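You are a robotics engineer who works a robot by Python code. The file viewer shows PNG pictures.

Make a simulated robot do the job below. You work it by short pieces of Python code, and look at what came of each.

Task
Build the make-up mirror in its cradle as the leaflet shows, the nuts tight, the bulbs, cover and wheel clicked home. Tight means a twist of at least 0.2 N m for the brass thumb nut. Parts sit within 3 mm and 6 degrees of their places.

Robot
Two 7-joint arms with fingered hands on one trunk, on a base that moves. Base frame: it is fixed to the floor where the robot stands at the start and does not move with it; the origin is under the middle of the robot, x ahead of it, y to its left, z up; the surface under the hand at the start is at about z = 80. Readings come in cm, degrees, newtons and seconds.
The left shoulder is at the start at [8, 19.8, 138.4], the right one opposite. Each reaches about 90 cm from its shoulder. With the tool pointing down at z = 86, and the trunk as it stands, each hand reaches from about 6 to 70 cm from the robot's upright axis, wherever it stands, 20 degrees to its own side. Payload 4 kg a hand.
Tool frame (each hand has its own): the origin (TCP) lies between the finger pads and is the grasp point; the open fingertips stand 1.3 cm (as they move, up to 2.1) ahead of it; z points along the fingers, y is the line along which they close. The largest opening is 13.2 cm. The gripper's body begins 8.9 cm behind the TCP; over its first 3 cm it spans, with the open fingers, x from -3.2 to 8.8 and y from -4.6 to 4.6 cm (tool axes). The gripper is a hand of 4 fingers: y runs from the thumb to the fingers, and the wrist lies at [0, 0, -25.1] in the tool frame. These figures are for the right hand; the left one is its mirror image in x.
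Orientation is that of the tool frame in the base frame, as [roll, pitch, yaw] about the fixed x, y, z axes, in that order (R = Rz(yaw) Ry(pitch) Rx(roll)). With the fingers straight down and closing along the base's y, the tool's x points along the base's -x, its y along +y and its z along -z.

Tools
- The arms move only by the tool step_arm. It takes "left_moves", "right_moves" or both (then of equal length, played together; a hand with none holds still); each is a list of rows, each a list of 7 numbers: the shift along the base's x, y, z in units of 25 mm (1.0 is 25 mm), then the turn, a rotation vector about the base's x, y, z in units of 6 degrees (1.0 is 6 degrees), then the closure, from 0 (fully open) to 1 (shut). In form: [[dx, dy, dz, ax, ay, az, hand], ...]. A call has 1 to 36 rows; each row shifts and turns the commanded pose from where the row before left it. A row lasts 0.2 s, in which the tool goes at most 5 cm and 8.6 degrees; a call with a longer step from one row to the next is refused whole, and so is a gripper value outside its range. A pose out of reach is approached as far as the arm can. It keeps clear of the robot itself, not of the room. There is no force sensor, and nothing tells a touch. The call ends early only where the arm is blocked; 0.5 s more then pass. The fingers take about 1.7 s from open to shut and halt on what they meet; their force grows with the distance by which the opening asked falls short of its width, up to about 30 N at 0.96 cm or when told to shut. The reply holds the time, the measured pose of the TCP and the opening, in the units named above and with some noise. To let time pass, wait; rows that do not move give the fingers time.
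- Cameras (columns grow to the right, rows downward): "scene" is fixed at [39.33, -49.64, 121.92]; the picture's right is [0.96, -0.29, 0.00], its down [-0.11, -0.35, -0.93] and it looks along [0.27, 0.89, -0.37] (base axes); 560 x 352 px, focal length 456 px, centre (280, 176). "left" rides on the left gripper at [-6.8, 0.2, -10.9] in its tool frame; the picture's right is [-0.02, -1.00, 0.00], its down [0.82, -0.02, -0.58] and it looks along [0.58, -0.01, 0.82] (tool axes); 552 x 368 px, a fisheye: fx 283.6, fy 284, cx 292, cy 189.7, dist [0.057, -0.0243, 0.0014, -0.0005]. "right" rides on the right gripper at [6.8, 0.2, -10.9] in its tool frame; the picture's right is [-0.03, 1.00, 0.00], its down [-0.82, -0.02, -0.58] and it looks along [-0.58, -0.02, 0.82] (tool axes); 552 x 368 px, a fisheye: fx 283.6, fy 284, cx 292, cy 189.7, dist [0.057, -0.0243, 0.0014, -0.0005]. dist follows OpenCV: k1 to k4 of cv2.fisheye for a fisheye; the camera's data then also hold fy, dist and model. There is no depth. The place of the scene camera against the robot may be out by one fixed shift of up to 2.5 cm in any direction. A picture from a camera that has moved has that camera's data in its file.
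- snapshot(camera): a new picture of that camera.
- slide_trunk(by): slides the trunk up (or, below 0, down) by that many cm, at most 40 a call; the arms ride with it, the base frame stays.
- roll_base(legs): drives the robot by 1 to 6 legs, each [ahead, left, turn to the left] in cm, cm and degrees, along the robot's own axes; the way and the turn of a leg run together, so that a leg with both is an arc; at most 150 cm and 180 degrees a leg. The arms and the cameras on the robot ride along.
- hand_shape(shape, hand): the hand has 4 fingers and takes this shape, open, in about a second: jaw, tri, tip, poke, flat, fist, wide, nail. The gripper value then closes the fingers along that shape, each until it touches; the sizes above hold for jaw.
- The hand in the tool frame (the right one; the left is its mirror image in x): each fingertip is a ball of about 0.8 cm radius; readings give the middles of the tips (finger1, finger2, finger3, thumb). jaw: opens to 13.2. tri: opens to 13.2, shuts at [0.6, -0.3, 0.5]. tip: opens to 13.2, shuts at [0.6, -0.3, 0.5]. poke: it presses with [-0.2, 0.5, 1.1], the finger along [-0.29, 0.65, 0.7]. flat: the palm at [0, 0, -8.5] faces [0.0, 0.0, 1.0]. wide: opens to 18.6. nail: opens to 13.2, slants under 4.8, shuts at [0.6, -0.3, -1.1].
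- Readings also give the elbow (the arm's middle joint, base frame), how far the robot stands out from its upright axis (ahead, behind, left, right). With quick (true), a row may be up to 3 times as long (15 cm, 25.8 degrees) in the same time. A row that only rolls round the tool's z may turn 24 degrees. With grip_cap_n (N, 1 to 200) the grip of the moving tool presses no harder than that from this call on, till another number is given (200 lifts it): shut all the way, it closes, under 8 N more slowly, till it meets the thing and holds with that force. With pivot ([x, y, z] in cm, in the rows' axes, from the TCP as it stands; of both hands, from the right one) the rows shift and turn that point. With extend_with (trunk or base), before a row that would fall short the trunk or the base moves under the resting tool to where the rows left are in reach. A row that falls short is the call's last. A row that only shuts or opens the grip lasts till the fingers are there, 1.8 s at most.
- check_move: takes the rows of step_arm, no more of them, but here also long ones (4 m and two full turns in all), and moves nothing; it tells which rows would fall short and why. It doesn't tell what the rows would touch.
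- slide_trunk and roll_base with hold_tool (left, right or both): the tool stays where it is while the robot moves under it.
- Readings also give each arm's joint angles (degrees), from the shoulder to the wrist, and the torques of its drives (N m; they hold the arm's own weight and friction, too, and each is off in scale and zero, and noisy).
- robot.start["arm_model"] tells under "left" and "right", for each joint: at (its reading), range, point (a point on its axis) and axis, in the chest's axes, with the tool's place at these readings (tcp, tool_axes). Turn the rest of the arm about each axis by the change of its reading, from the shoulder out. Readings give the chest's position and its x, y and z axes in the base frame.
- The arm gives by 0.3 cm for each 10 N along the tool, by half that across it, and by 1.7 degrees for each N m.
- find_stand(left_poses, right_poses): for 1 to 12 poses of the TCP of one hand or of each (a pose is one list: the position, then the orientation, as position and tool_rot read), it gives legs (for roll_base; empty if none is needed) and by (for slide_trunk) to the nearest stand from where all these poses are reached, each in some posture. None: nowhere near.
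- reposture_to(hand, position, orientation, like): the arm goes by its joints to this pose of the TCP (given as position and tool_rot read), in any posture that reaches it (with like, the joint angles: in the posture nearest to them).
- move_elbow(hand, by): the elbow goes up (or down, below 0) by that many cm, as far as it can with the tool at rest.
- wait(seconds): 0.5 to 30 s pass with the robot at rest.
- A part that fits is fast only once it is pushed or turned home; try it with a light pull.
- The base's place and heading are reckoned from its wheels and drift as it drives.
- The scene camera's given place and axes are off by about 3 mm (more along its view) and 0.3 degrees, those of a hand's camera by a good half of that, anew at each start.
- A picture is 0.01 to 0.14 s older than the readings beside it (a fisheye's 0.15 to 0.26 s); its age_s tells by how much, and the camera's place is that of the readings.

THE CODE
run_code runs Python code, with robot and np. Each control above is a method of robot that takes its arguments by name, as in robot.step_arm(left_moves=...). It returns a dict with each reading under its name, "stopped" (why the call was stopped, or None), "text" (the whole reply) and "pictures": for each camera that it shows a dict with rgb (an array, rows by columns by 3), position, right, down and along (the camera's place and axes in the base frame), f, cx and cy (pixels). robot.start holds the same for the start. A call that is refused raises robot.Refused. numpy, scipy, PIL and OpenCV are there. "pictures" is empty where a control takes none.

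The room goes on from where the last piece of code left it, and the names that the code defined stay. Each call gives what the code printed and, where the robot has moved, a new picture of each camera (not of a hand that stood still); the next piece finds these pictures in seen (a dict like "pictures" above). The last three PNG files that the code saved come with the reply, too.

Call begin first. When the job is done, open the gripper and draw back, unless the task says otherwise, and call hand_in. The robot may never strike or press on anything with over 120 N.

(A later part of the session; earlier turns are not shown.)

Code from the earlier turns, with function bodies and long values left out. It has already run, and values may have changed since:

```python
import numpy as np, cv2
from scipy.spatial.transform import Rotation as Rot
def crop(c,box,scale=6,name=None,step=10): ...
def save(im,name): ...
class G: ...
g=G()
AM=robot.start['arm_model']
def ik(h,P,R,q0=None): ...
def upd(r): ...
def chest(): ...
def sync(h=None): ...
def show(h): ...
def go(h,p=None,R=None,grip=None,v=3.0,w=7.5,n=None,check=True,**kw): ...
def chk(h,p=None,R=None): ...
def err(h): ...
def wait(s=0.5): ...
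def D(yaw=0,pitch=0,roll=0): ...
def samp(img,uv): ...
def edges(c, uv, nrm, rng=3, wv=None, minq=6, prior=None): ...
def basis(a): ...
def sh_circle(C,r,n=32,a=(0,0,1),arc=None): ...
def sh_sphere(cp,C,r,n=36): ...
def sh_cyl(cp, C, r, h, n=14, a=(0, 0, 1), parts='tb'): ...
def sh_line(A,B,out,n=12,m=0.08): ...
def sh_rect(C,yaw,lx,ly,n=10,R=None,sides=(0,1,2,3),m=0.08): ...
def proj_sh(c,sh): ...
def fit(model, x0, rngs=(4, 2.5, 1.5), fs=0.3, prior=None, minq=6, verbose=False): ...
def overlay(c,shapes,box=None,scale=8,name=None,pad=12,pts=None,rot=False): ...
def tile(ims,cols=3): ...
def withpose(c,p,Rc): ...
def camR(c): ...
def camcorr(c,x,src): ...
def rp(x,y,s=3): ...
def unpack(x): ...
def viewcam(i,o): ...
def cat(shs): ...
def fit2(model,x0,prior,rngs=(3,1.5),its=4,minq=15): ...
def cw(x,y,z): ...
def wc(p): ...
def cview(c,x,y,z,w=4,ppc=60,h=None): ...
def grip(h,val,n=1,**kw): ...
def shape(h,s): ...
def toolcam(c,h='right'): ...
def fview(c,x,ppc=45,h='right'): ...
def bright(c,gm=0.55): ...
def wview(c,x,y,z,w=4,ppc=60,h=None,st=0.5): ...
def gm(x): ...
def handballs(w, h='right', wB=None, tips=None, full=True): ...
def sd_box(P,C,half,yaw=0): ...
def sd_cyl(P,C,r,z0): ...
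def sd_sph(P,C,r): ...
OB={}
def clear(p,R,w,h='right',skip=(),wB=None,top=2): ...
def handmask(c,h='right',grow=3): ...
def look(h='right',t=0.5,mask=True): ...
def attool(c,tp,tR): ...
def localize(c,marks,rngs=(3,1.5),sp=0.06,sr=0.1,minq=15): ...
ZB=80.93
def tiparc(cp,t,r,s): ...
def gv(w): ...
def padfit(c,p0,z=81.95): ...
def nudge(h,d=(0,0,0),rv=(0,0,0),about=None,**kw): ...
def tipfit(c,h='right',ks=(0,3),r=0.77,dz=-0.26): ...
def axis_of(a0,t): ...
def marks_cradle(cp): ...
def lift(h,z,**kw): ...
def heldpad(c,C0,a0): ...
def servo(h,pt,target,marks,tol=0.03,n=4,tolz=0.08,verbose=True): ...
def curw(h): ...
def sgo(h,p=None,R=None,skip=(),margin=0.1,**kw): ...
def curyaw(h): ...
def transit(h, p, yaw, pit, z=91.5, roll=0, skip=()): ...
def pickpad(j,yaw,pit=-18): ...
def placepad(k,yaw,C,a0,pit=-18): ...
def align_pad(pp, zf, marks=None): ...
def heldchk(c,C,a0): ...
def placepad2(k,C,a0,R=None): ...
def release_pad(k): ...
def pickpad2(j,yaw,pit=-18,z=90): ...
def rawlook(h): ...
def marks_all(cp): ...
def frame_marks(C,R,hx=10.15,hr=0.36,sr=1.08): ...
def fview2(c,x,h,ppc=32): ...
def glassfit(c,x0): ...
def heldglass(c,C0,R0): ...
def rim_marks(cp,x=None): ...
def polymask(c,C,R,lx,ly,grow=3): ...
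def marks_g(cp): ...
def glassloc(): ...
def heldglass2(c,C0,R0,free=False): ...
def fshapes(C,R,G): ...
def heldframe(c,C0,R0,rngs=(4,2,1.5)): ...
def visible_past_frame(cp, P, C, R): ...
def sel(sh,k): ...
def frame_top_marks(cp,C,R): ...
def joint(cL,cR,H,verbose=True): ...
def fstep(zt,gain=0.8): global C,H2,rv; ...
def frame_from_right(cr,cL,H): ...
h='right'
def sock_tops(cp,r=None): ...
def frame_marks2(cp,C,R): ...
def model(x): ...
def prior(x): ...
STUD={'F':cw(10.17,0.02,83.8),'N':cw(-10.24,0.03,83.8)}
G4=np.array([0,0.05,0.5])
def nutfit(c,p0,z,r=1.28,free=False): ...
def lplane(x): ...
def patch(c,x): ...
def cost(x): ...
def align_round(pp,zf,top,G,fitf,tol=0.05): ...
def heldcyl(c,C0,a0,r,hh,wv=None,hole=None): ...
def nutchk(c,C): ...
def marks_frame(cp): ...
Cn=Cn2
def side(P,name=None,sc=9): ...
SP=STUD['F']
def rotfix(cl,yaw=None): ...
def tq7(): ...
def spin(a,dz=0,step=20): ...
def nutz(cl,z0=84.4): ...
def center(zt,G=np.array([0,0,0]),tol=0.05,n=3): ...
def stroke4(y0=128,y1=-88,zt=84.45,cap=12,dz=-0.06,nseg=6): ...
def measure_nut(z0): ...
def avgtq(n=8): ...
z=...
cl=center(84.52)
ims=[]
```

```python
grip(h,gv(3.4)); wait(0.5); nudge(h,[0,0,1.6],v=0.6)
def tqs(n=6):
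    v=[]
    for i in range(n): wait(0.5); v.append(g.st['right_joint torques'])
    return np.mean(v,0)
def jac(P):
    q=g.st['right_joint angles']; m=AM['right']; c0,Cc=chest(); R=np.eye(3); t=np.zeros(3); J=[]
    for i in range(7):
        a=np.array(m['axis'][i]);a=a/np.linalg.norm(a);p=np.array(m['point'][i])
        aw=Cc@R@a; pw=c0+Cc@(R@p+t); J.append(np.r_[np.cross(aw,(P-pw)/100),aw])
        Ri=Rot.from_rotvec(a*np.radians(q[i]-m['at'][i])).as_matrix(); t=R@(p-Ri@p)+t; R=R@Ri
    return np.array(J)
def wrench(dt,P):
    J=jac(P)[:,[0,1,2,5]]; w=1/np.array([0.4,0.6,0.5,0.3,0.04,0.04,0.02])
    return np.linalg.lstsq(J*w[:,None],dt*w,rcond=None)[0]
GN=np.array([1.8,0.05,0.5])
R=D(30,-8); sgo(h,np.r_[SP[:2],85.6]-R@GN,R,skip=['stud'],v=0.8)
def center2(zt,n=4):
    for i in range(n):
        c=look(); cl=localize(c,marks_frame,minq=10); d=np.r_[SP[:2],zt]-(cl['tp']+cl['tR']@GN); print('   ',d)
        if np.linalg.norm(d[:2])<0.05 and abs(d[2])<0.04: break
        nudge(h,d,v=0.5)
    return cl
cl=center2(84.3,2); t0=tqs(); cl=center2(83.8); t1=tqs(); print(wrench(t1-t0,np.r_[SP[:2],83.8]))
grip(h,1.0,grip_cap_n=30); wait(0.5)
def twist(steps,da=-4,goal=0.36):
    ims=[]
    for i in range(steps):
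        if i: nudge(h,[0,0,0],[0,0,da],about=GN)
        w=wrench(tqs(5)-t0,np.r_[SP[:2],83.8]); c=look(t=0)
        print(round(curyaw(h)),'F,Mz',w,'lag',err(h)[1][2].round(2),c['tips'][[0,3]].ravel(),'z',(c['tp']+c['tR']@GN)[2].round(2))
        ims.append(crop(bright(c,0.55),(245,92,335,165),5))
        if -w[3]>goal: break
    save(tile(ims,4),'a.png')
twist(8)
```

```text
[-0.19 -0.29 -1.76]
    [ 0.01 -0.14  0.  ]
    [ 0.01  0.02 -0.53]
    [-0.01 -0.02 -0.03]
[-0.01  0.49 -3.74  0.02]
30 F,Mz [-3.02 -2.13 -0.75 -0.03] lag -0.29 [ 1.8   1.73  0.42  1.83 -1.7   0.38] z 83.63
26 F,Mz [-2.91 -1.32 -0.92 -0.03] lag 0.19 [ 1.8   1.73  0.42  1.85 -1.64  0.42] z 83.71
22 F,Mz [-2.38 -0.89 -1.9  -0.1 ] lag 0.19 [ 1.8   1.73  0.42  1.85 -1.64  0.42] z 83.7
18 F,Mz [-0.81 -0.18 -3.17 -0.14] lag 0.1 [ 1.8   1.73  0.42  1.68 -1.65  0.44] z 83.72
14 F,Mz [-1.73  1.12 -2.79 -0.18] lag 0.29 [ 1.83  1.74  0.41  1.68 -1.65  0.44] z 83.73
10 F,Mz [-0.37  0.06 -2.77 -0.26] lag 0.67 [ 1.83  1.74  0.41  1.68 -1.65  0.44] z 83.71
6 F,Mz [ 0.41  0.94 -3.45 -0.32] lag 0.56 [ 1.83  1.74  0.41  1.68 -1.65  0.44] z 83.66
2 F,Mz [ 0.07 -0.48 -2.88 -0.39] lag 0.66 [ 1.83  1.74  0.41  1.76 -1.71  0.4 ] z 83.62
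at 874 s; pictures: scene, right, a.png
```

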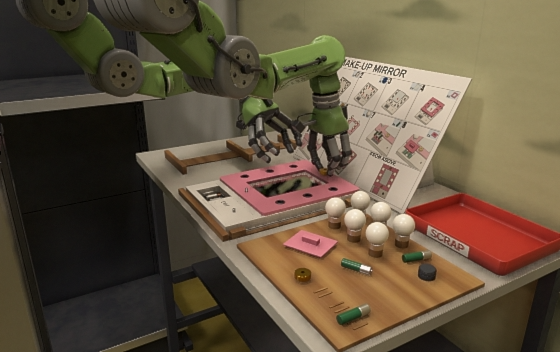

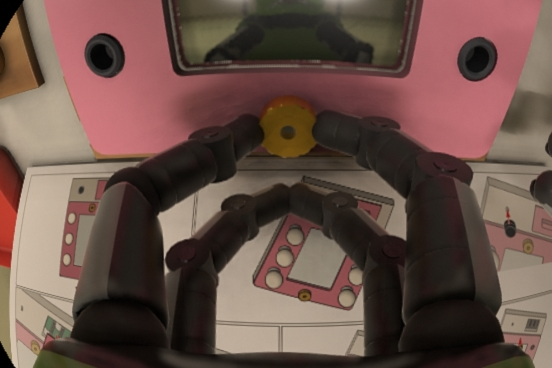

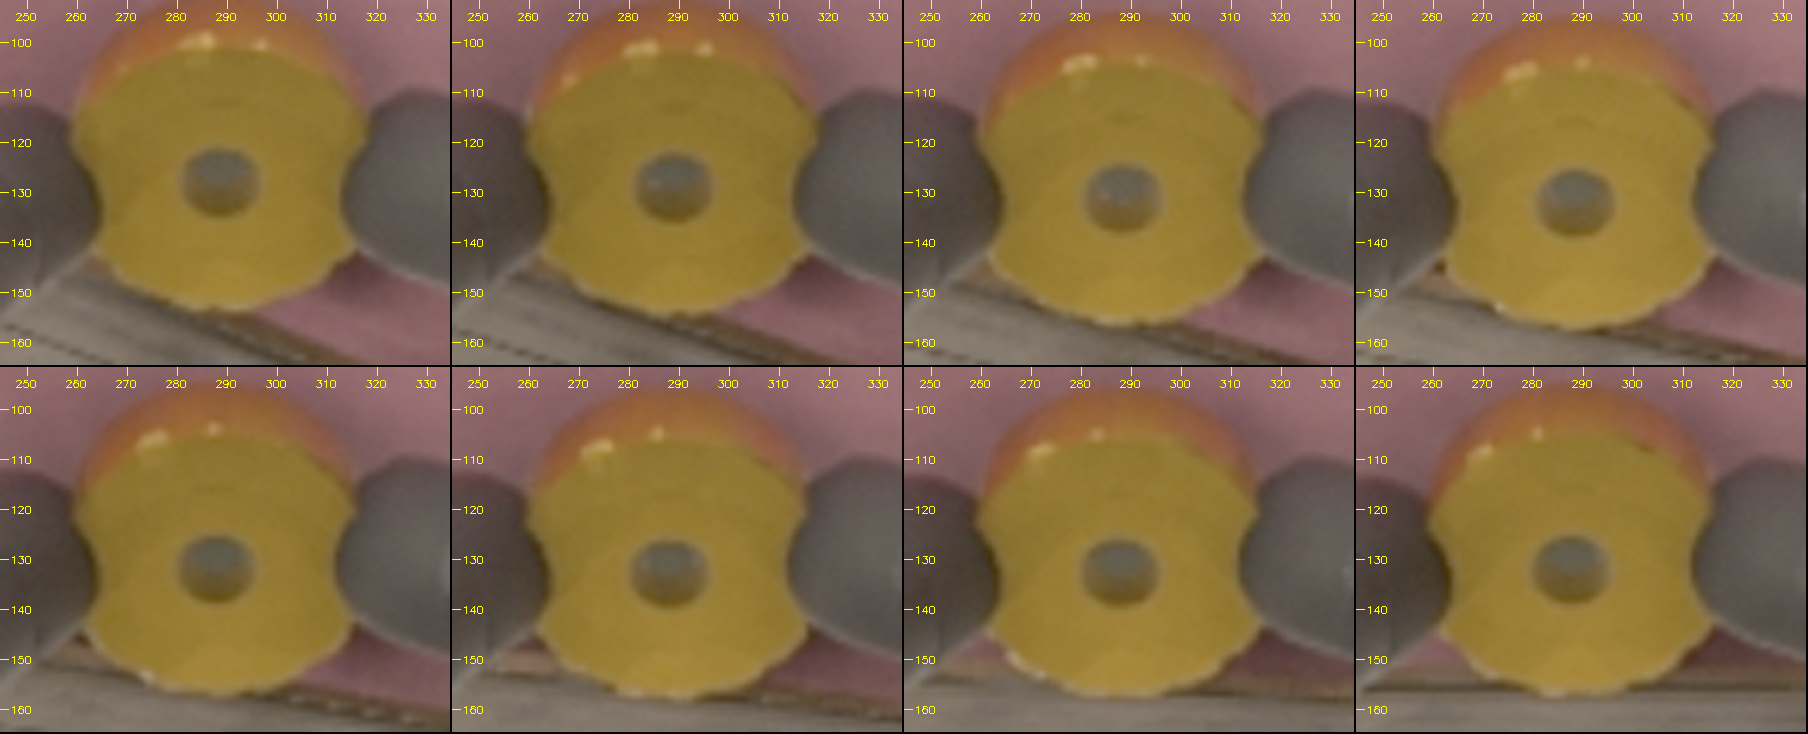

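```python
import inspect
r=grip('right',gv(3.4))
r=nudge('right',[0,0,2.5])
show()
names=['go','sgo','nudge','lift','transit','spin','grip','shape','wait','sync','show','err','chk','curyaw','clear','upd','look','localize','servo','align_round','nutfit','nutchk','stroke4','measure_nut','nutz','center2','twist','tqs','wrench','side','marks_frame']
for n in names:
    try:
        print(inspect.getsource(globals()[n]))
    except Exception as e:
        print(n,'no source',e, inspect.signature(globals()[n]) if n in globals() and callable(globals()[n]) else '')
```

```text
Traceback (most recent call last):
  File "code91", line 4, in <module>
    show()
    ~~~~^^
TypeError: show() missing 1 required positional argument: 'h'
at 876 s; pictures: scene, right
```

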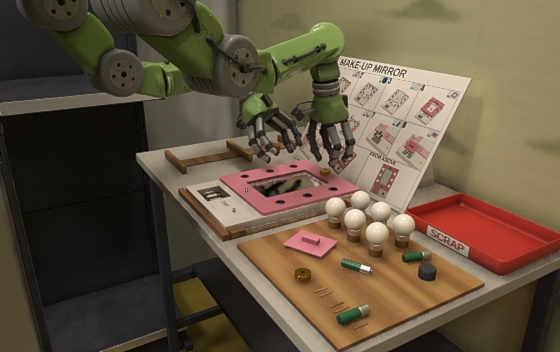

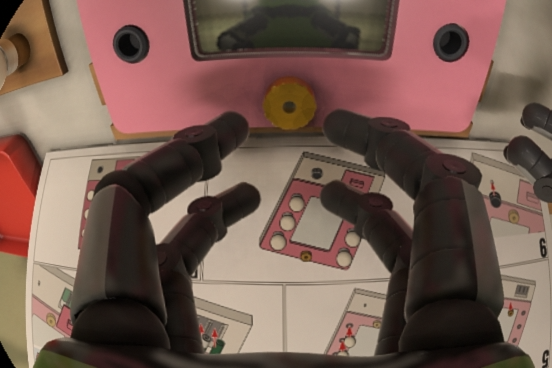

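```python
import inspect, types
show('right')
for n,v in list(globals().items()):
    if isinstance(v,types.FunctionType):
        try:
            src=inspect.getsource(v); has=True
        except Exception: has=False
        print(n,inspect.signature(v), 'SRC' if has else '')
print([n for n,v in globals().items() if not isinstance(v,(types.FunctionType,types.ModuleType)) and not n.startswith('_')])
```

```text
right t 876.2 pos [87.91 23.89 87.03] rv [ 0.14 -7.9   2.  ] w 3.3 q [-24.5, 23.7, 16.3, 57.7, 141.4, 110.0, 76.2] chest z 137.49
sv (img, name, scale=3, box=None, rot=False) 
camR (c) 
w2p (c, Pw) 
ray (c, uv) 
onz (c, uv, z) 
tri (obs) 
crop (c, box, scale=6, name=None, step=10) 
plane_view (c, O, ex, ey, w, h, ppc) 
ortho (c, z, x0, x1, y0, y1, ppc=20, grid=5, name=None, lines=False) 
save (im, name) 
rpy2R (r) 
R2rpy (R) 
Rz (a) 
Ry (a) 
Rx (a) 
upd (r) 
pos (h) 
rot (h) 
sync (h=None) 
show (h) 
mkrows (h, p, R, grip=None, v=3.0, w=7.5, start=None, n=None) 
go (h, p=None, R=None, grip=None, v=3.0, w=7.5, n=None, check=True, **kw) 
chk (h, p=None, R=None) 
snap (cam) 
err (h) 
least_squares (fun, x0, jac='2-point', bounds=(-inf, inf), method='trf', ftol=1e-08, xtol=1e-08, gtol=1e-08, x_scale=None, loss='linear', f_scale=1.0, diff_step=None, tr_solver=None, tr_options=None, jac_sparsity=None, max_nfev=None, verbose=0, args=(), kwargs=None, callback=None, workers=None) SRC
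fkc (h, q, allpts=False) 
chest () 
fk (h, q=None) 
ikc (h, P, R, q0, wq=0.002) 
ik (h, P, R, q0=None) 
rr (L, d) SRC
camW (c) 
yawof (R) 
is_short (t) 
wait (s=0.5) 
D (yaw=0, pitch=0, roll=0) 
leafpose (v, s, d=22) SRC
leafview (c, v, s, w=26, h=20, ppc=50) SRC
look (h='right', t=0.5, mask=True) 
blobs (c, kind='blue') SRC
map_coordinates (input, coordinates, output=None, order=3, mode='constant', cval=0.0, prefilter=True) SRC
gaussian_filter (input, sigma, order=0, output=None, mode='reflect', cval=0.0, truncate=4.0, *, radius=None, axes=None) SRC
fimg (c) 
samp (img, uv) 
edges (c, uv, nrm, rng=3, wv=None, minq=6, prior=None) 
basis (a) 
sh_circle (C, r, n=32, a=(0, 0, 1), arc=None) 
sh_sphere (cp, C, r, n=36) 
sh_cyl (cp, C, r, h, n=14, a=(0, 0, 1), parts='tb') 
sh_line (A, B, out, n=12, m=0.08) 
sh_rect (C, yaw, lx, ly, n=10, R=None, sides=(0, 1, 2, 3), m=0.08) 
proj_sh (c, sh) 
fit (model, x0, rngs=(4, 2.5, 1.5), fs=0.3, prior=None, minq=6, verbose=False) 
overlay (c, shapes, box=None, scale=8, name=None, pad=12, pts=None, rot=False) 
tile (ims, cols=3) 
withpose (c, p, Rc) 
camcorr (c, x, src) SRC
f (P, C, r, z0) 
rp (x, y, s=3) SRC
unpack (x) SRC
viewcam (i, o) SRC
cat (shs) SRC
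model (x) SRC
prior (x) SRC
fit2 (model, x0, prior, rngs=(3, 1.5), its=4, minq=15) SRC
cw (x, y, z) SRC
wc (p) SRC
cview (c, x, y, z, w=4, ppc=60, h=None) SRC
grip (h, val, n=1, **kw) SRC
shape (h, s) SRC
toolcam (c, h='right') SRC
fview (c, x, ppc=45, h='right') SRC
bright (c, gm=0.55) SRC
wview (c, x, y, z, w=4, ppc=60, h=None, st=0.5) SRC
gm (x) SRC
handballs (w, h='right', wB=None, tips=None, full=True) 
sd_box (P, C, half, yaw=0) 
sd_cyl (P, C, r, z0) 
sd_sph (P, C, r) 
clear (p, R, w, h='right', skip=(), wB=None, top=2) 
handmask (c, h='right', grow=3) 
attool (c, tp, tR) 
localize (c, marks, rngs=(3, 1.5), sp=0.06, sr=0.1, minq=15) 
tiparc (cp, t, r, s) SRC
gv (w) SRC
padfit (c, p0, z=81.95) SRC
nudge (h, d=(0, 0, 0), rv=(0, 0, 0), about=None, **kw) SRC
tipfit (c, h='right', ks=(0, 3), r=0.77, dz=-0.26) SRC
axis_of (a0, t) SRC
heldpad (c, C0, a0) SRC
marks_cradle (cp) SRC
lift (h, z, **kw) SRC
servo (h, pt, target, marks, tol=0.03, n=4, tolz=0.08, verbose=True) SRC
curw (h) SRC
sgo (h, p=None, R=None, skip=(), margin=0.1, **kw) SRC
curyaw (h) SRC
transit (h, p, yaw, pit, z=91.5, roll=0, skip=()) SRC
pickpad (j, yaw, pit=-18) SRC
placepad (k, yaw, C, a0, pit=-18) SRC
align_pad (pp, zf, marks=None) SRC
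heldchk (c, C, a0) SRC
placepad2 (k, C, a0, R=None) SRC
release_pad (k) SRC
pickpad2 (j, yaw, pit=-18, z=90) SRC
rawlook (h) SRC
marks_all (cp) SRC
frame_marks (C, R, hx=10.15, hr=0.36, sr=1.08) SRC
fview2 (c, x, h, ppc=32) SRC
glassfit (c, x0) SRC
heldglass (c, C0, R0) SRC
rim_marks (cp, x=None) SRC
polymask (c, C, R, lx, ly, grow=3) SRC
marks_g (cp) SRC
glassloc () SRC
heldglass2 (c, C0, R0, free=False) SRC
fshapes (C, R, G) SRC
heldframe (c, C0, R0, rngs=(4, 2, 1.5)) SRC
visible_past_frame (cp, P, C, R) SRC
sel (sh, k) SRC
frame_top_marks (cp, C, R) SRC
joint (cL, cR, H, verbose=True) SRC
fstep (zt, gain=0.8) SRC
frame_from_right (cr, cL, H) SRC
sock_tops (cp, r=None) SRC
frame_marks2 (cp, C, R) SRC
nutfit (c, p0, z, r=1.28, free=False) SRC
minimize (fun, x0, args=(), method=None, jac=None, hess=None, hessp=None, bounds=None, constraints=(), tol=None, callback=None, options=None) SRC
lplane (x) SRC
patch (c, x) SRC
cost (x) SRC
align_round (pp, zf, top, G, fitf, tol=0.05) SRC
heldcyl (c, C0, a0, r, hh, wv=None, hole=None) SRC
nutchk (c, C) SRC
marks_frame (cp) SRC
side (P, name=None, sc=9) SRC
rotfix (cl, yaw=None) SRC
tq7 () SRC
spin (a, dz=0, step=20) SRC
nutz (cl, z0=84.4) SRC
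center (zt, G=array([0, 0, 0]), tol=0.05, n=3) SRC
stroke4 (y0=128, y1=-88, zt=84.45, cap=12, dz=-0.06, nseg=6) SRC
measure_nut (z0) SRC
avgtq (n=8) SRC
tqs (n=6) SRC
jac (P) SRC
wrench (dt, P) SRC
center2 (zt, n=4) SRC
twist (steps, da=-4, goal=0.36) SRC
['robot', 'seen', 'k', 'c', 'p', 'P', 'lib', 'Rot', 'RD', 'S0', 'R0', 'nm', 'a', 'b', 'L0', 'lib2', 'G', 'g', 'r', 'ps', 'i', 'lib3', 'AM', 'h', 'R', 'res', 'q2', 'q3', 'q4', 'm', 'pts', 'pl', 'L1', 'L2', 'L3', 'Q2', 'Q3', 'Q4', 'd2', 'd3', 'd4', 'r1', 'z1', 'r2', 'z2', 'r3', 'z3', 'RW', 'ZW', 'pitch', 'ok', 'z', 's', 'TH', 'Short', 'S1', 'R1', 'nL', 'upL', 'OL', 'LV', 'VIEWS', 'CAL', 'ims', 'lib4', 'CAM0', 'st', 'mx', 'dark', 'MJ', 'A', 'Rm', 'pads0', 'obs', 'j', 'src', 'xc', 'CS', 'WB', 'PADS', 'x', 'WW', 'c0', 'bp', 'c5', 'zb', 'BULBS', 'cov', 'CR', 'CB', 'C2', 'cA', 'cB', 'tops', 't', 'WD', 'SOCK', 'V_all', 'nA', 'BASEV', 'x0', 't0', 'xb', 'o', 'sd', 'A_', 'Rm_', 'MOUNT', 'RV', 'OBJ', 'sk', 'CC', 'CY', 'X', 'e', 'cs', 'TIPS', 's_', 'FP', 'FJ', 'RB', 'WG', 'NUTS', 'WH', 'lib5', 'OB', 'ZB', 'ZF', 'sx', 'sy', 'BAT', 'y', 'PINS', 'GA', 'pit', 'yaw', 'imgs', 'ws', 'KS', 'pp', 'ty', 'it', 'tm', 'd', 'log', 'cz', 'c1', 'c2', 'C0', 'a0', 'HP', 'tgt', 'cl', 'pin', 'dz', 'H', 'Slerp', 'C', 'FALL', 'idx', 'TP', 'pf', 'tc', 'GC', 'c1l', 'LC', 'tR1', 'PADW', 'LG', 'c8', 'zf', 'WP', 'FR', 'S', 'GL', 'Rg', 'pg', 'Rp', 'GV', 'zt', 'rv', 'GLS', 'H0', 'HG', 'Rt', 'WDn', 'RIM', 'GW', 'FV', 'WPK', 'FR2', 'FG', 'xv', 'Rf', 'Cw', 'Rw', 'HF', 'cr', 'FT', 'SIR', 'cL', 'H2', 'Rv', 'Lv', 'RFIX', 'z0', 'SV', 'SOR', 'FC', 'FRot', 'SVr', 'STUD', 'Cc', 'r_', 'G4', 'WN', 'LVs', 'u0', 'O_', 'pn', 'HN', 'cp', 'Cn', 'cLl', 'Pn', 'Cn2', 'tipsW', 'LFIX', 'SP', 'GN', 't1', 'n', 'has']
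at 876 s; pictures: none, as the robot has not moved
```

```python
OB['nutF']=(sd_cyl,np.r_[STUD['F'][:2],84.15],1.3,80)
go('right',[84,22,93],D(2,-8),v=2)
p,R=g.cmd['left']
go('left',p+[0,1.5,3],R,v=1.5)
go('left',[79,46,93],D(-250,15),v=2,w=5)
go('left',[76,50,97],D(-180),v=2,w=6)
show('left'); show('right')
```

```text
left t 883.0 pos [76.03 50.   97.2 ] rv [  0.     0.16 179.8 ] w 7.0 q [11.5, -22.8, 74.2, 60.7, 59.1, -146.6, -41.9] chest z 137.44
right t 883.0 pos [84.04 22.45 93.42] rv [-0.05 -7.9   2.08] w 3.39 q [-24.8, 11.1, 30.3, 69.7, 129.3, 130.6, 63.9] chest z 137.44
at 883 s; pictures: scene, right, left
```

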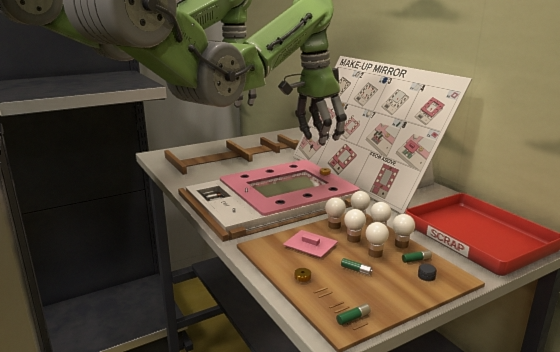

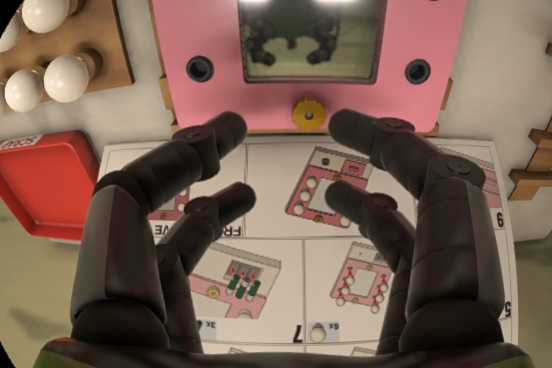

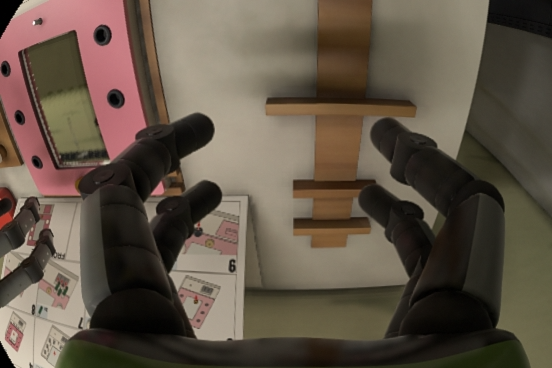

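```python
upd(robot.roll_base(legs=[[-7,0,0]])); sync(); print(chest()[0]); show('right')
c=look(); cl=localize(c,marks_frame,minq=10); print(cl['dx'],g.q)
pn=np.array([60.97,-6.88,81.95])
for yaw in range(-120,181,20):
    print(yaw,clear(np.r_[pn[:2],82.3],D(yaw),3.0,skip=('nut0',),top=2), 'short' if 'would fall short' in chk('right',np.r_[pn[:2],82.3],D(yaw)) else 'ok')
```

```text
[ 22.57  23.09 137.39]
right t 884.6 pos [76.64 22.52 93.59] rv [-0.05 -8.2   2.08] w 3.39 q [-24.9, 11.0, 30.4, 69.8, 129.3, 130.7, 63.9] chest z 137.39
[ 0.22 -0.08 -0.24 -0.07 -0.06  0.02] (86, 0.08, 0.99)
-120 [(2.15, 'bat1'), (2.87, 'cover')] ok
-100 [(2.2, 'cover'), (2.57, 'bat1')] ok
-80 [(2.1, 'cover'), (2.39, 'bat1')] ok
-60 [(2.21, 'bat1'), (2.46, 'cover')] ok
-40 [(2.11, 'cover'), (2.98, 'bat1')] ok
-20 [(2.17, 'cover'), (3.99, 'bat1')] ok
0 [(2.64, 'cover'), (4.69, 'bat1')] ok
20 [(3.4, 'cover'), (3.76, 'bat1')] ok
40 [(2.76, 'bat1'), (3.71, 'cover')] ok
60 [(2.15, 'bat1'), (2.87, 'cover')] ok
80 [(2.2, 'cover'), (2.57, 'bat1')] ok
100 [(2.1, 'cover'), (3.04, 'bat1')] ok
120 [(2.46, 'cover'), (2.76, 'bat1')] ok
140 [(2.59, 'cover'), (3.15, 'bat1')] ok
160 [(2.46, 'cover'), (3.98, 'bat1')] ok
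180 [(2.79, 'cover'), (4.69, 'bat1')] ok
at 885 s; pictures: scene, right, left
```

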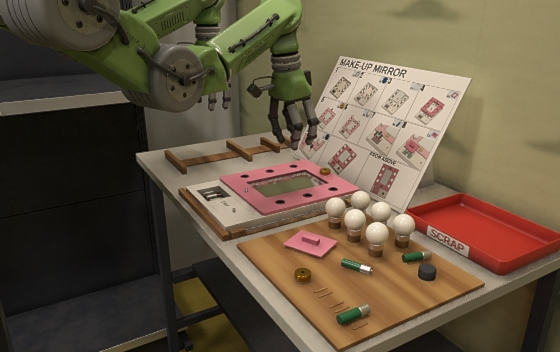

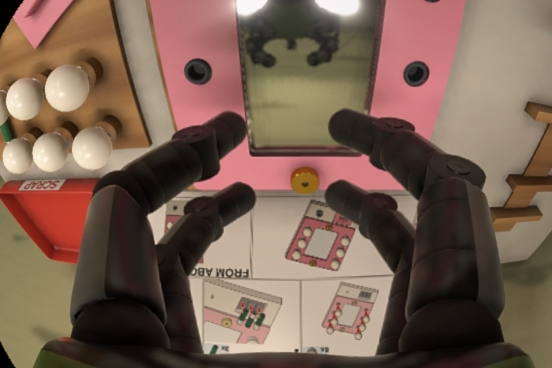

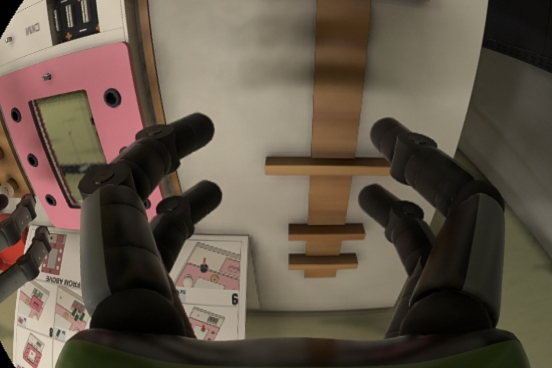

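```python
dd=[]
for p,yaw in [([72,22,92],2),([70,20,90],40),([70,22,90],90)]:
    sgo('right',p,D(yaw),v=2)
    for k in range(2):
        c=look(); cl=localize(c,marks_frame,minq=10,sp=0.2); print(cl['dx'].round(2),g.q); dd.append(cl['dx'])
print(np.mean(dd,0))
grip('right',gv(3.0))
transit('right',pn,140,0,z=90); show('right')
c=look(); x=nutfit(c,pn[:2],81.95); print(x,g.q)
overlay(bright(c,0.7),[sh_cyl(c['position'],[*x,81.95],1.28,1.0,18)],name='a.png',pad=30)
```

```text
[-0.02 -0.06 -0.05 -0.03 -0.08  0.03] (98, 0.1, 0.97)
[-0.02 -0.06 -0.04 -0.03 -0.09  0.02] (101, 0.1, 0.95)
[-0.03 -0.13  0.11 -0.09 -0.    0.11] (130, 0.11, 0.95)
[-0.03 -0.13  0.11 -0.09  0.01  0.09] (131, 0.12, 0.94)
[ 0.02 -0.08  0.06  0.05 -0.02  0.09] (147, 0.13, 0.96)
[ 0.03 -0.08  0.06  0.06 -0.01  0.07] (148, 0.13, 0.95)
[-0.01 -0.09  0.04 -0.02 -0.03  0.07]
right t 897.3 pos [61.16 -6.76 89.96] rv [  0.18   0.49 139.9 ] w 3.08 q [17.5, -37.7, 68.1, 73.1, 132.7, 130.0, -115.0] chest z 137.42
[60.98 -6.77] (29, 0.3, 0.69)
at 898 s; pictures: scene, right, a.png
```

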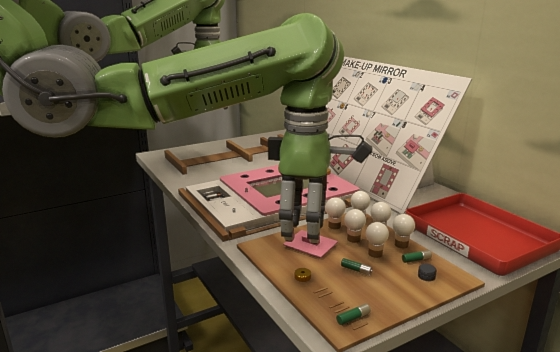

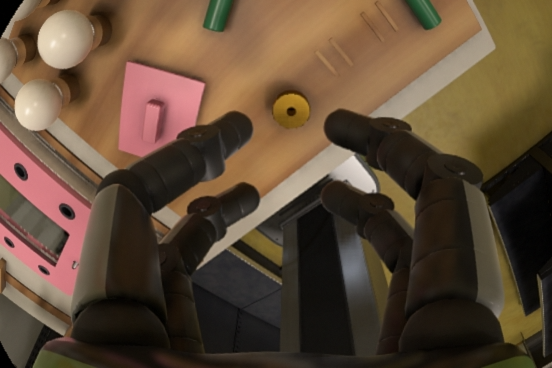

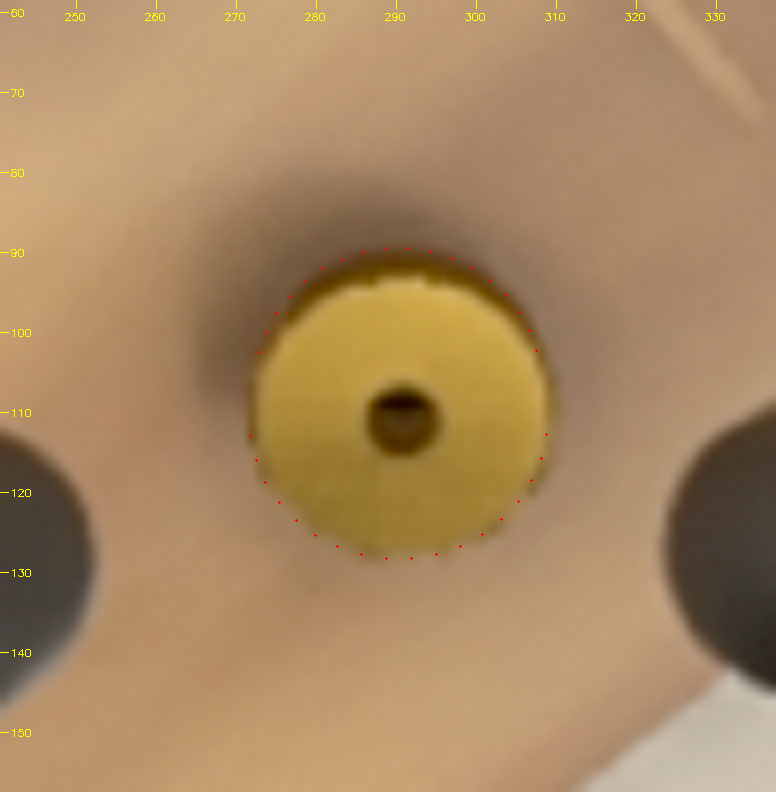

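```python
h='right'
pn=np.array([60.98,-6.8,81.95])
sgo(h,np.r_[g.cmd[h][0][:2],84.0],skip=('nut0',),v=1.5); show(h)
c=align_round(pn,ZB,81.95,G4,nutfit,0.07); show(h)
crop(bright(c,0.6),(200,70,380,250),4,'a.png')
```

```text
right t 899.0 pos [61.2  -6.82 83.87] rv [  0.3    0.44 139.9 ] w 3.08 q [17.4, -32.8, 57.4, 71.3, 139.9, 118.1, -107.6] chest z 137.42
  pick [ 0.01 -0.07] [-0.18 -0.08 -1.08] (25, 0.33, 0.84)
  pick [-0.02 -0.05] [ 0.12  0.15 -0.57] (33, 0.2, 0.88)
  pick [-0.05 -0.01] [-0.09  0.01 -0.1 ] (32, 0.2, 0.78)
  pick [-0.05 -0.  ] [-0.1  -0.05 -0.02] (30, 0.18, 0.87)
  pick [-0.04  0.05] [ 0.    0.06 -0.08] (34, 0.2, 0.82)
right t 904.3 pos [60.99 -6.68 82.17] rv [ -0.24   0.09 139.8 ] w 3.05 q [17.6, -31.8, 54.7, 70.8, 142.0, 114.6, -105.8] chest z 137.42
at 904 s; pictures: scene, right, a.png
```

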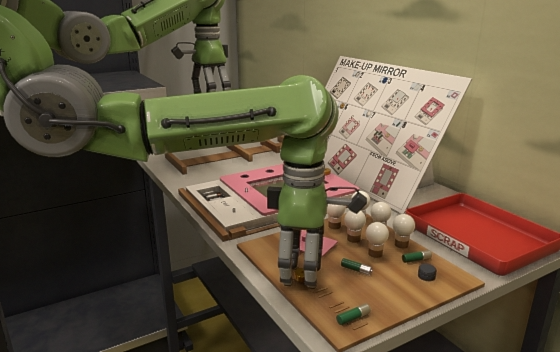

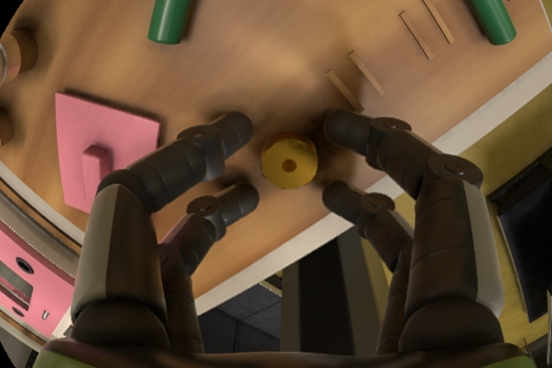

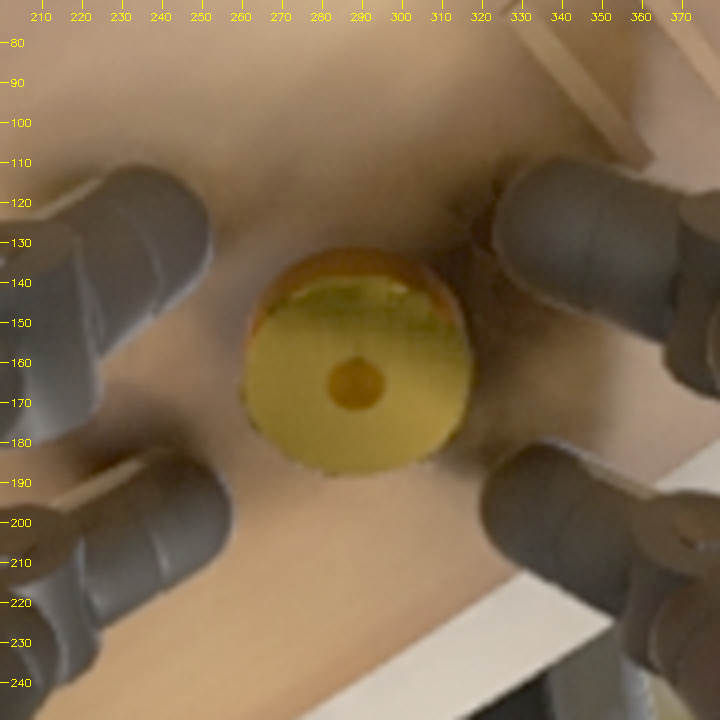

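```python
grip(h,1.0,grip_cap_n=12); wait(0.5); print(g.st['right_fingertips'])
a0=np.array([0,0,-1.])
c1=look(); 
nudge(h,[0,0,1.5],v=0.6); OB.pop('nut0',None)
c=look(); print(c['tips']); H=nutchk(c,Cn)
save(tile([crop(bright(c1,0.6),(220,90,360,230),4),overlay(bright(toolcam(c),0.6),[sh_circle(H[0],1.28,24,H[1]),sh_circle(H[0],0.32,12,H[1])],(220,90,360,230),4)],2),'a.png')
```

```text
[[1.81, 0.63, 0.51], [-1.84, 0.46, 0.53], [-1.8, -0.65, 0.59], [1.92, -0.39, 0.49]]
[[ 1.81  0.63  0.51]
 [-1.84  0.46  0.53]
 [-1.8  -0.65  0.59]
 [ 1.92 -0.39  0.49]]
   nut in hand [ 0.   -0.    0.11] [ 0.28 -1.13] (15, 0.18, 0.87)
at 908 s; pictures: scene, right, a.png
```

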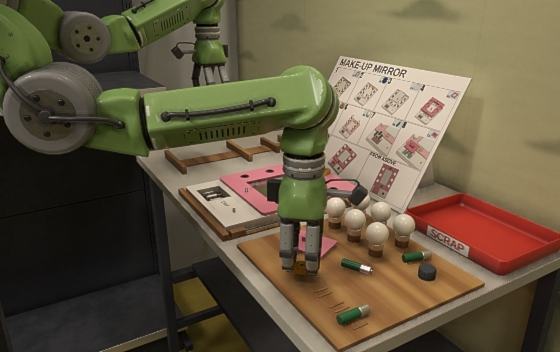

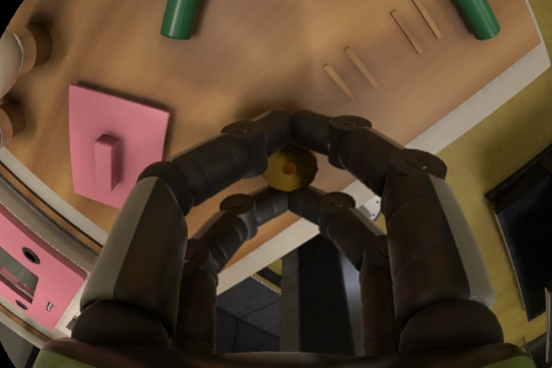

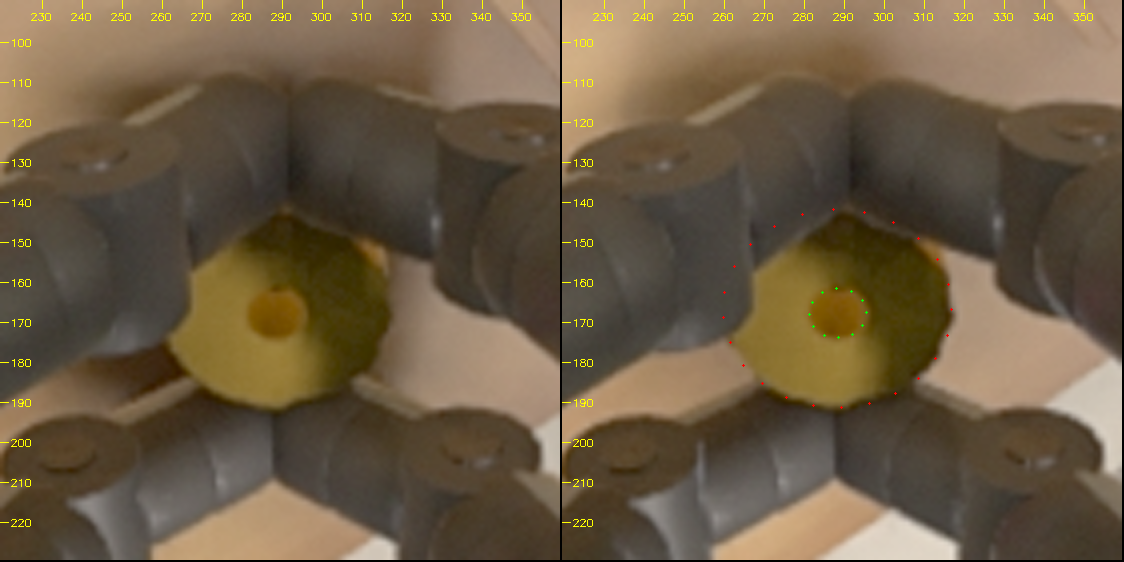

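```python
Cn=np.array([0,0,0.11]); SP=STUD['N']
lift(h,86.0,v=1.0)
sgo(h,[64,8,86],D(140),v=1.2,w=3); c=look(); H=nutchk(c,Cn)
sgo(h,[SP[0],SP[1],86],D(140),v=1.2,w=3); c=look(); H=nutchk(c,Cn); show(h)
cl,d=servo(h,Cn,np.r_[SP[:2],85.6],marks_frame,tol=0.06)
print(rotfix(cl))
for yaw in (150,170,190,0,-40,-60,-70,-80,-90):
    q=ik(h,np.r_[SP[:2],84.4],D(yaw)); print(yaw,q if not isinstance(q,tuple) else q[0])
print(AM['right']['range'])
overlay(bright(cl,0.7),[m[0] for m in marks_frame(cl['position'])],(0,0,552,368),2,'a.png')
```

```text
nut in hand [-0.04 -0.05  0.09] [-0.17 -0.68] (6, 0.12, 1.0)
   nut in hand [0.06 0.   0.14] [ 0.68 -0.02] (9, 0.19, 0.89)
right t 917.5 pos [66.28 23.59 85.81] rv [ -0.12   0.04 139.9 ] w 0.0 q [-30.5, -10.4, 47.6, 61.9, 137.3, 122.9, -62.5] chest z 137.45
  servo err [-0.26  0.18 -0.1 ] (68, 0.07, 1.0) dx [-0.07 -0.05 -0.04]
  servo err [-0.03 -0.11 -0.03] (62, 0.08, 1.0) dx [-0.03 -0.03 -0.01]
  servo err [ 0.   -0.02 -0.01] (62, 0.1, 1.0) dx [ 0.02 -0.03 -0.05]
[0.04 0.04 0.  ]
150 [-30.62  -9.66  46.12  60.18 139.52 119.28 -70.38]
170 [-30.62 -10.53  48.29  58.26 140.06 118.33 -89.84]
190 [ -30.62  -11.38   50.46   56.28  140.6   117.34 -109.29]
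0 [-30.61  -3.18  31.13  72.42 136.11 125.09  76.2 ]
-40 [-30.61  -1.64  27.77  74.93 135.43 126.19 115.52]
-60 [ -41.97  -25.65   95.      2.    143.29   77.03 -172.  ]
-70 [ -38.77  -23.86   95.      2.    146.59   81.07 -172.  ]
-80 [ -35.44  -22.44   95.      2.    149.69   84.66 -172.  ]
-90 [ -32.16  -19.56   93.24    2.    152.16   88.72 -172.  ]
[[-107.0, 107.0], [-66.0, 124.0], [-26.0, 95.0], [2.0, 147.0], [-164.0, 164.0], [-164.0, 164.0], [-172.0, 172.0]]
at 920 s; pictures: scene, right, a.png
```

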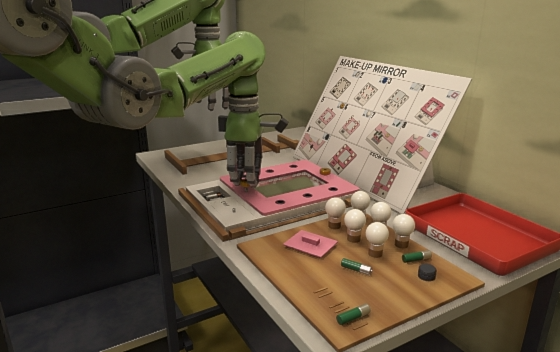

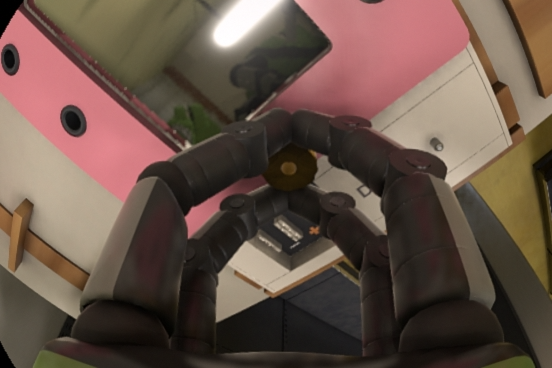

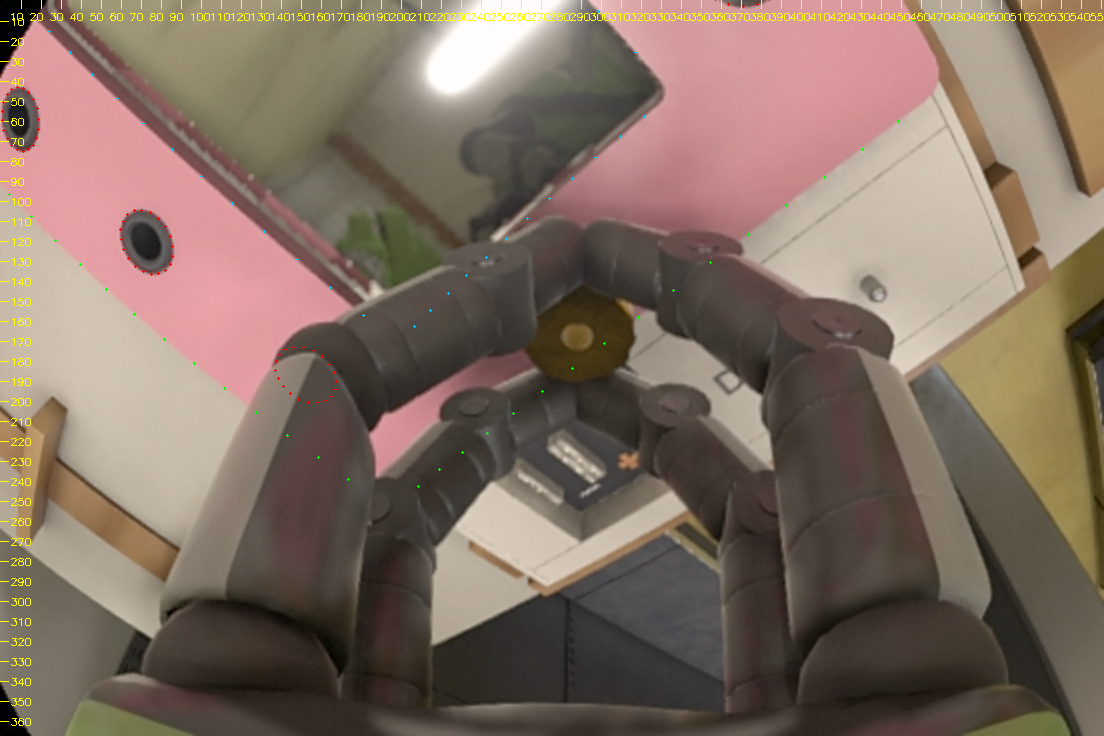

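```python
spin(180-curyaw(h),step=6)
cl,d=servo(h,Cn,np.r_[SP[:2],85.15],marks_frame,tol=0.04)
t0=tqs(4); ims=[crop(bright(cl,0.5),(250,130,330,200),4)]
for i in range(6):
    P=cl['tp']+cl['tR']@Cn; d=np.r_[SP[:2],0]-np.r_[P[:2],0]
    nudge(h,np.r_[d[:2]*0.6,-0.17],v=0.4)
    w=wrench(tqs(3)-t0,np.r_[SP[:2],84]); c=look(t=0); cl=localize(c,marks_frame,minq=10); P=cl['tp']+cl['tR']@Cn
    print(i,(P-np.r_[SP[:2],0]).round(2),'F',w.round(2),c['tips'][:,2]); ims.append(crop(bright(cl,0.5),(250,130,330,200),4))
    if abs(w[2])>2.5 or P[2]<84.5: break
save(tile(ims,4),'a.png')
```

```text
servo err [ 0.09  0.02 -0.44] (67, 0.07, 0.9) dx [ 0.01  0.01 -0.03]
  servo err [-0.06  0.06 -0.04] (64, 0.07, 0.89) dx [-0.02 -0.1  -0.02]
  servo err [0.02 0.02 0.02] (64, 0.08, 0.89) dx [-0.1   0.03  0.1 ]
0 [-0.06  0.   84.96] F [ 0.12  0.16 -0.14 -0.01] [0.51 0.53 0.59 0.49]
1 [-0.02 -0.03 84.79] F [ 0.2   0.06 -0.53  0.02] [0.51 0.53 0.59 0.49]
2 [-0.02 -0.02 84.59] F [-2.03  0.4   0.65  0.02] [0.51 0.53 0.59 0.49]
3 [-0.02 -0.01 84.49] F [-2.15  0.32 -2.23 -0.02] [0.51 0.53 0.59 0.49]
at 935 s; pictures: scene, right, a.png
```

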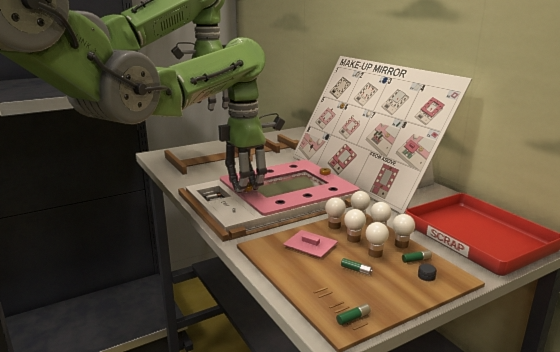

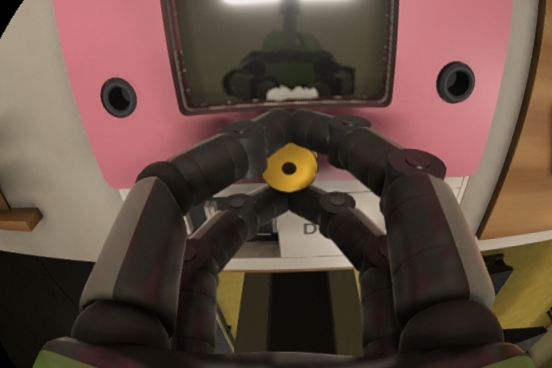

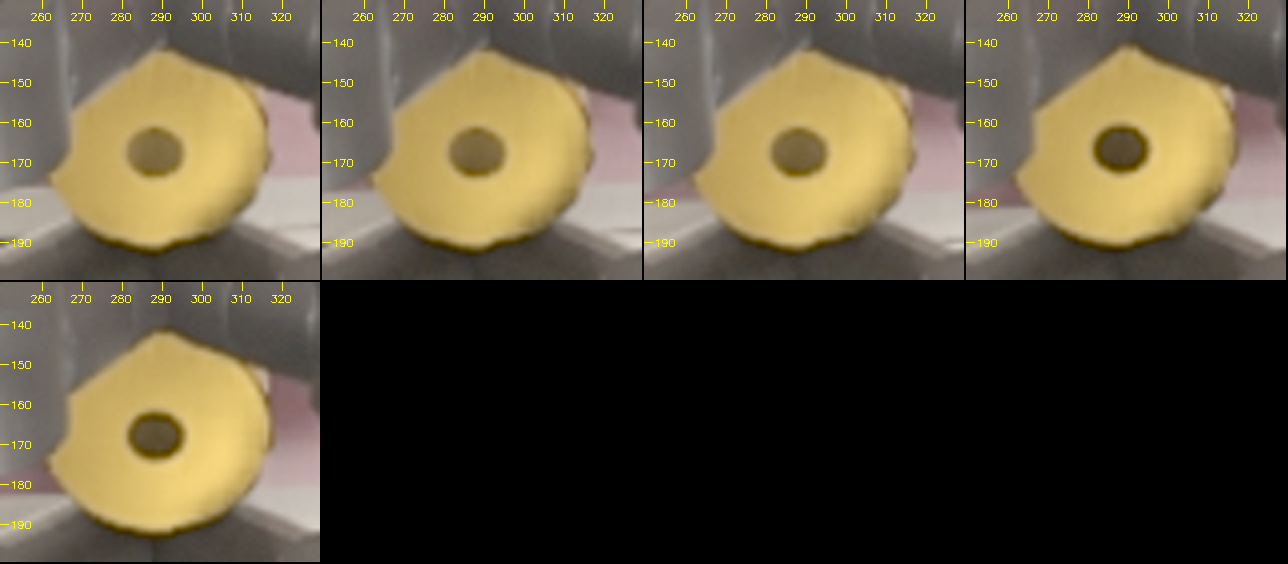

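```python
ims=[]
for i in range(6):
    spin(-43,-0.012,step=7); c=look(); cl=localize(c,marks_frame,minq=10); P=cl['tp']+cl['tR']@Cn; d=np.r_[SP[:2],0]-np.r_[P[:2],0]
    print(round(curyaw(h)),(P-np.r_[SP[:2],0]).round(2),g.q,tq7(),g.st['right_joint torques'][2:4],g.st['right_joint angles'][6],c['tips'][:,1]); ims.append(crop(bright(cl,0.5),(250,130,330,200),4))
    if np.linalg.norm(d)>0.08 and g.q[0]>30: nudge(h,d*0.6,v=0.4)
save(tile(ims,3),'a.png')
```

```text
137 [-0.01  0.02 84.47] (54, 0.09, 1.0) -0.34 [8.63, 6.28] -57.2 [ 0.63  0.46 -0.65 -0.39]
94 [-0.05 -0.02 84.5 ] (98, 0.08, 1.0) -0.26 [9.64, 6.96] -15.6 [ 0.64  0.37 -0.65 -0.47]
51 [-0.05 -0.   84.49] (155, 0.11, 0.97) -0.33 [9.33, 7.15] 25.8 [ 0.64  0.37 -0.65 -0.47]
8 [ 0.03  0.03 84.49] (38, 0.07, 0.97) -0.33 [8.51, 6.79] 67.9 [ 0.64  0.46 -0.65 -0.47]
-35 [ 0.    0.04 84.45] (138, 0.11, 0.95) -0.19 [8.69, 7.59] 109.7 [ 0.64  0.45 -0.65 -0.42]
-78 [ 0.02  0.04 84.46] (89, 0.13, 0.87) -0.29 [9.39, 7.5] 152.4 [ 0.64  0.4  -0.65 -0.42]
at 949 s; pictures: scene, right, a.png
```

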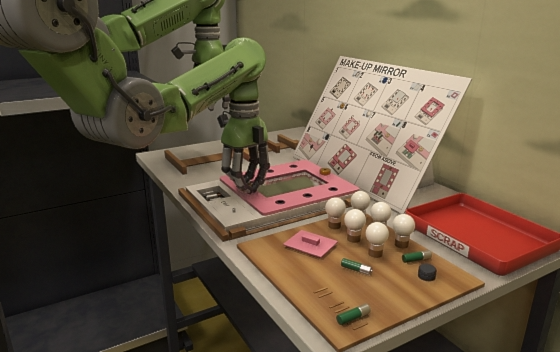

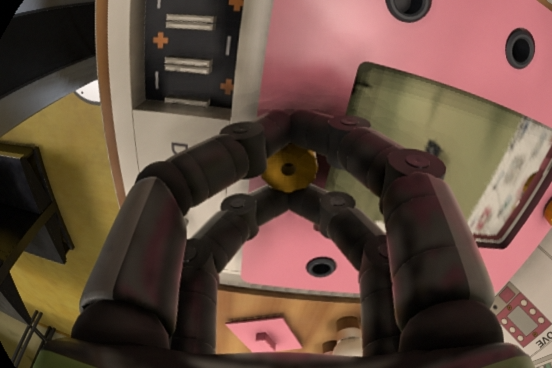

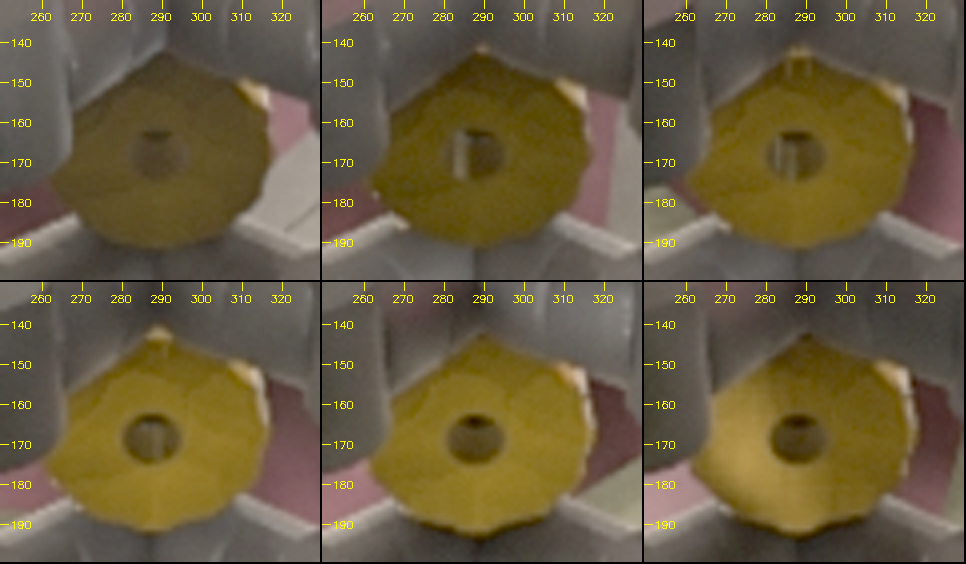

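```python
def strokeN(zt,y0=200,y1=-80,cap=12,dz=-0.06,nseg=7,z0=84.4):
    spin(60-curyaw(h),step=14); c=look(); cl=localize(c,marks_frame,minq=10); z=nutz(cl,z0); print('nut top',round(z,3),g.q)
    g.ims.append(overlay(bright(cl,0.55),[sh_circle([SP[0],SP[1],z],1.26,24)],(240,120,340,210),4))
    spin(y0-curyaw(h),step=14); cl=center(zt); print('   top',nutz(cl,z).round(3),g.q)
    grip(h,1.0,grip_cap_n=cap); wait(0.5); log=[]
    for i in range(nseg):
        spin((y1-y0)/nseg,dz/nseg,step=9); s=g.st; ty=np.array(s['right_fingertips'])[:,1]
        log.append((round(curyaw(h)),tq7(),round(err(h)[1][2],1),*ty))
        if tq7()>-0.28+0.3: break
    print('    ',[l[:2] for l in log],log[-1][2:])
    grip(h,gv(2.4)); wait(0.5); return z,log[-1][1]
g.ims=[]
grip(h,gv(2.4)); wait(0.5)
z,tq=strokeN(84.42)
z,tq=strokeN(84.40,z0=z)
save(tile(g.ims,3),'a.png')
```

```text
nut top 84.462 (40, 0.21, 0.85)
   top 84.486 (44, 0.2, 0.89)
     [(160, -0.28), (120, -0.26), (80, -0.32), (40, -0.29), (0, -0.25), (-40, -0.29), (-80, -0.23)] (np.float64(0.0), np.float64(0.2), np.float64(0.52), np.float64(-0.55), np.float64(-0.54))
nut top 84.384 (41, 0.36, 0.63)
   top 84.405 (44, 0.22, 0.86)
     [(160, -0.31), (120, -0.19), (80, -0.31), (40, -0.22), (0, -0.37), (-40, -0.29), (-80, -0.32)] (np.float64(0.0), np.float64(0.43), np.float64(0.57), np.float64(-0.03), np.float64(-0.35))
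at 993 s; pictures: scene, right, a.png
```

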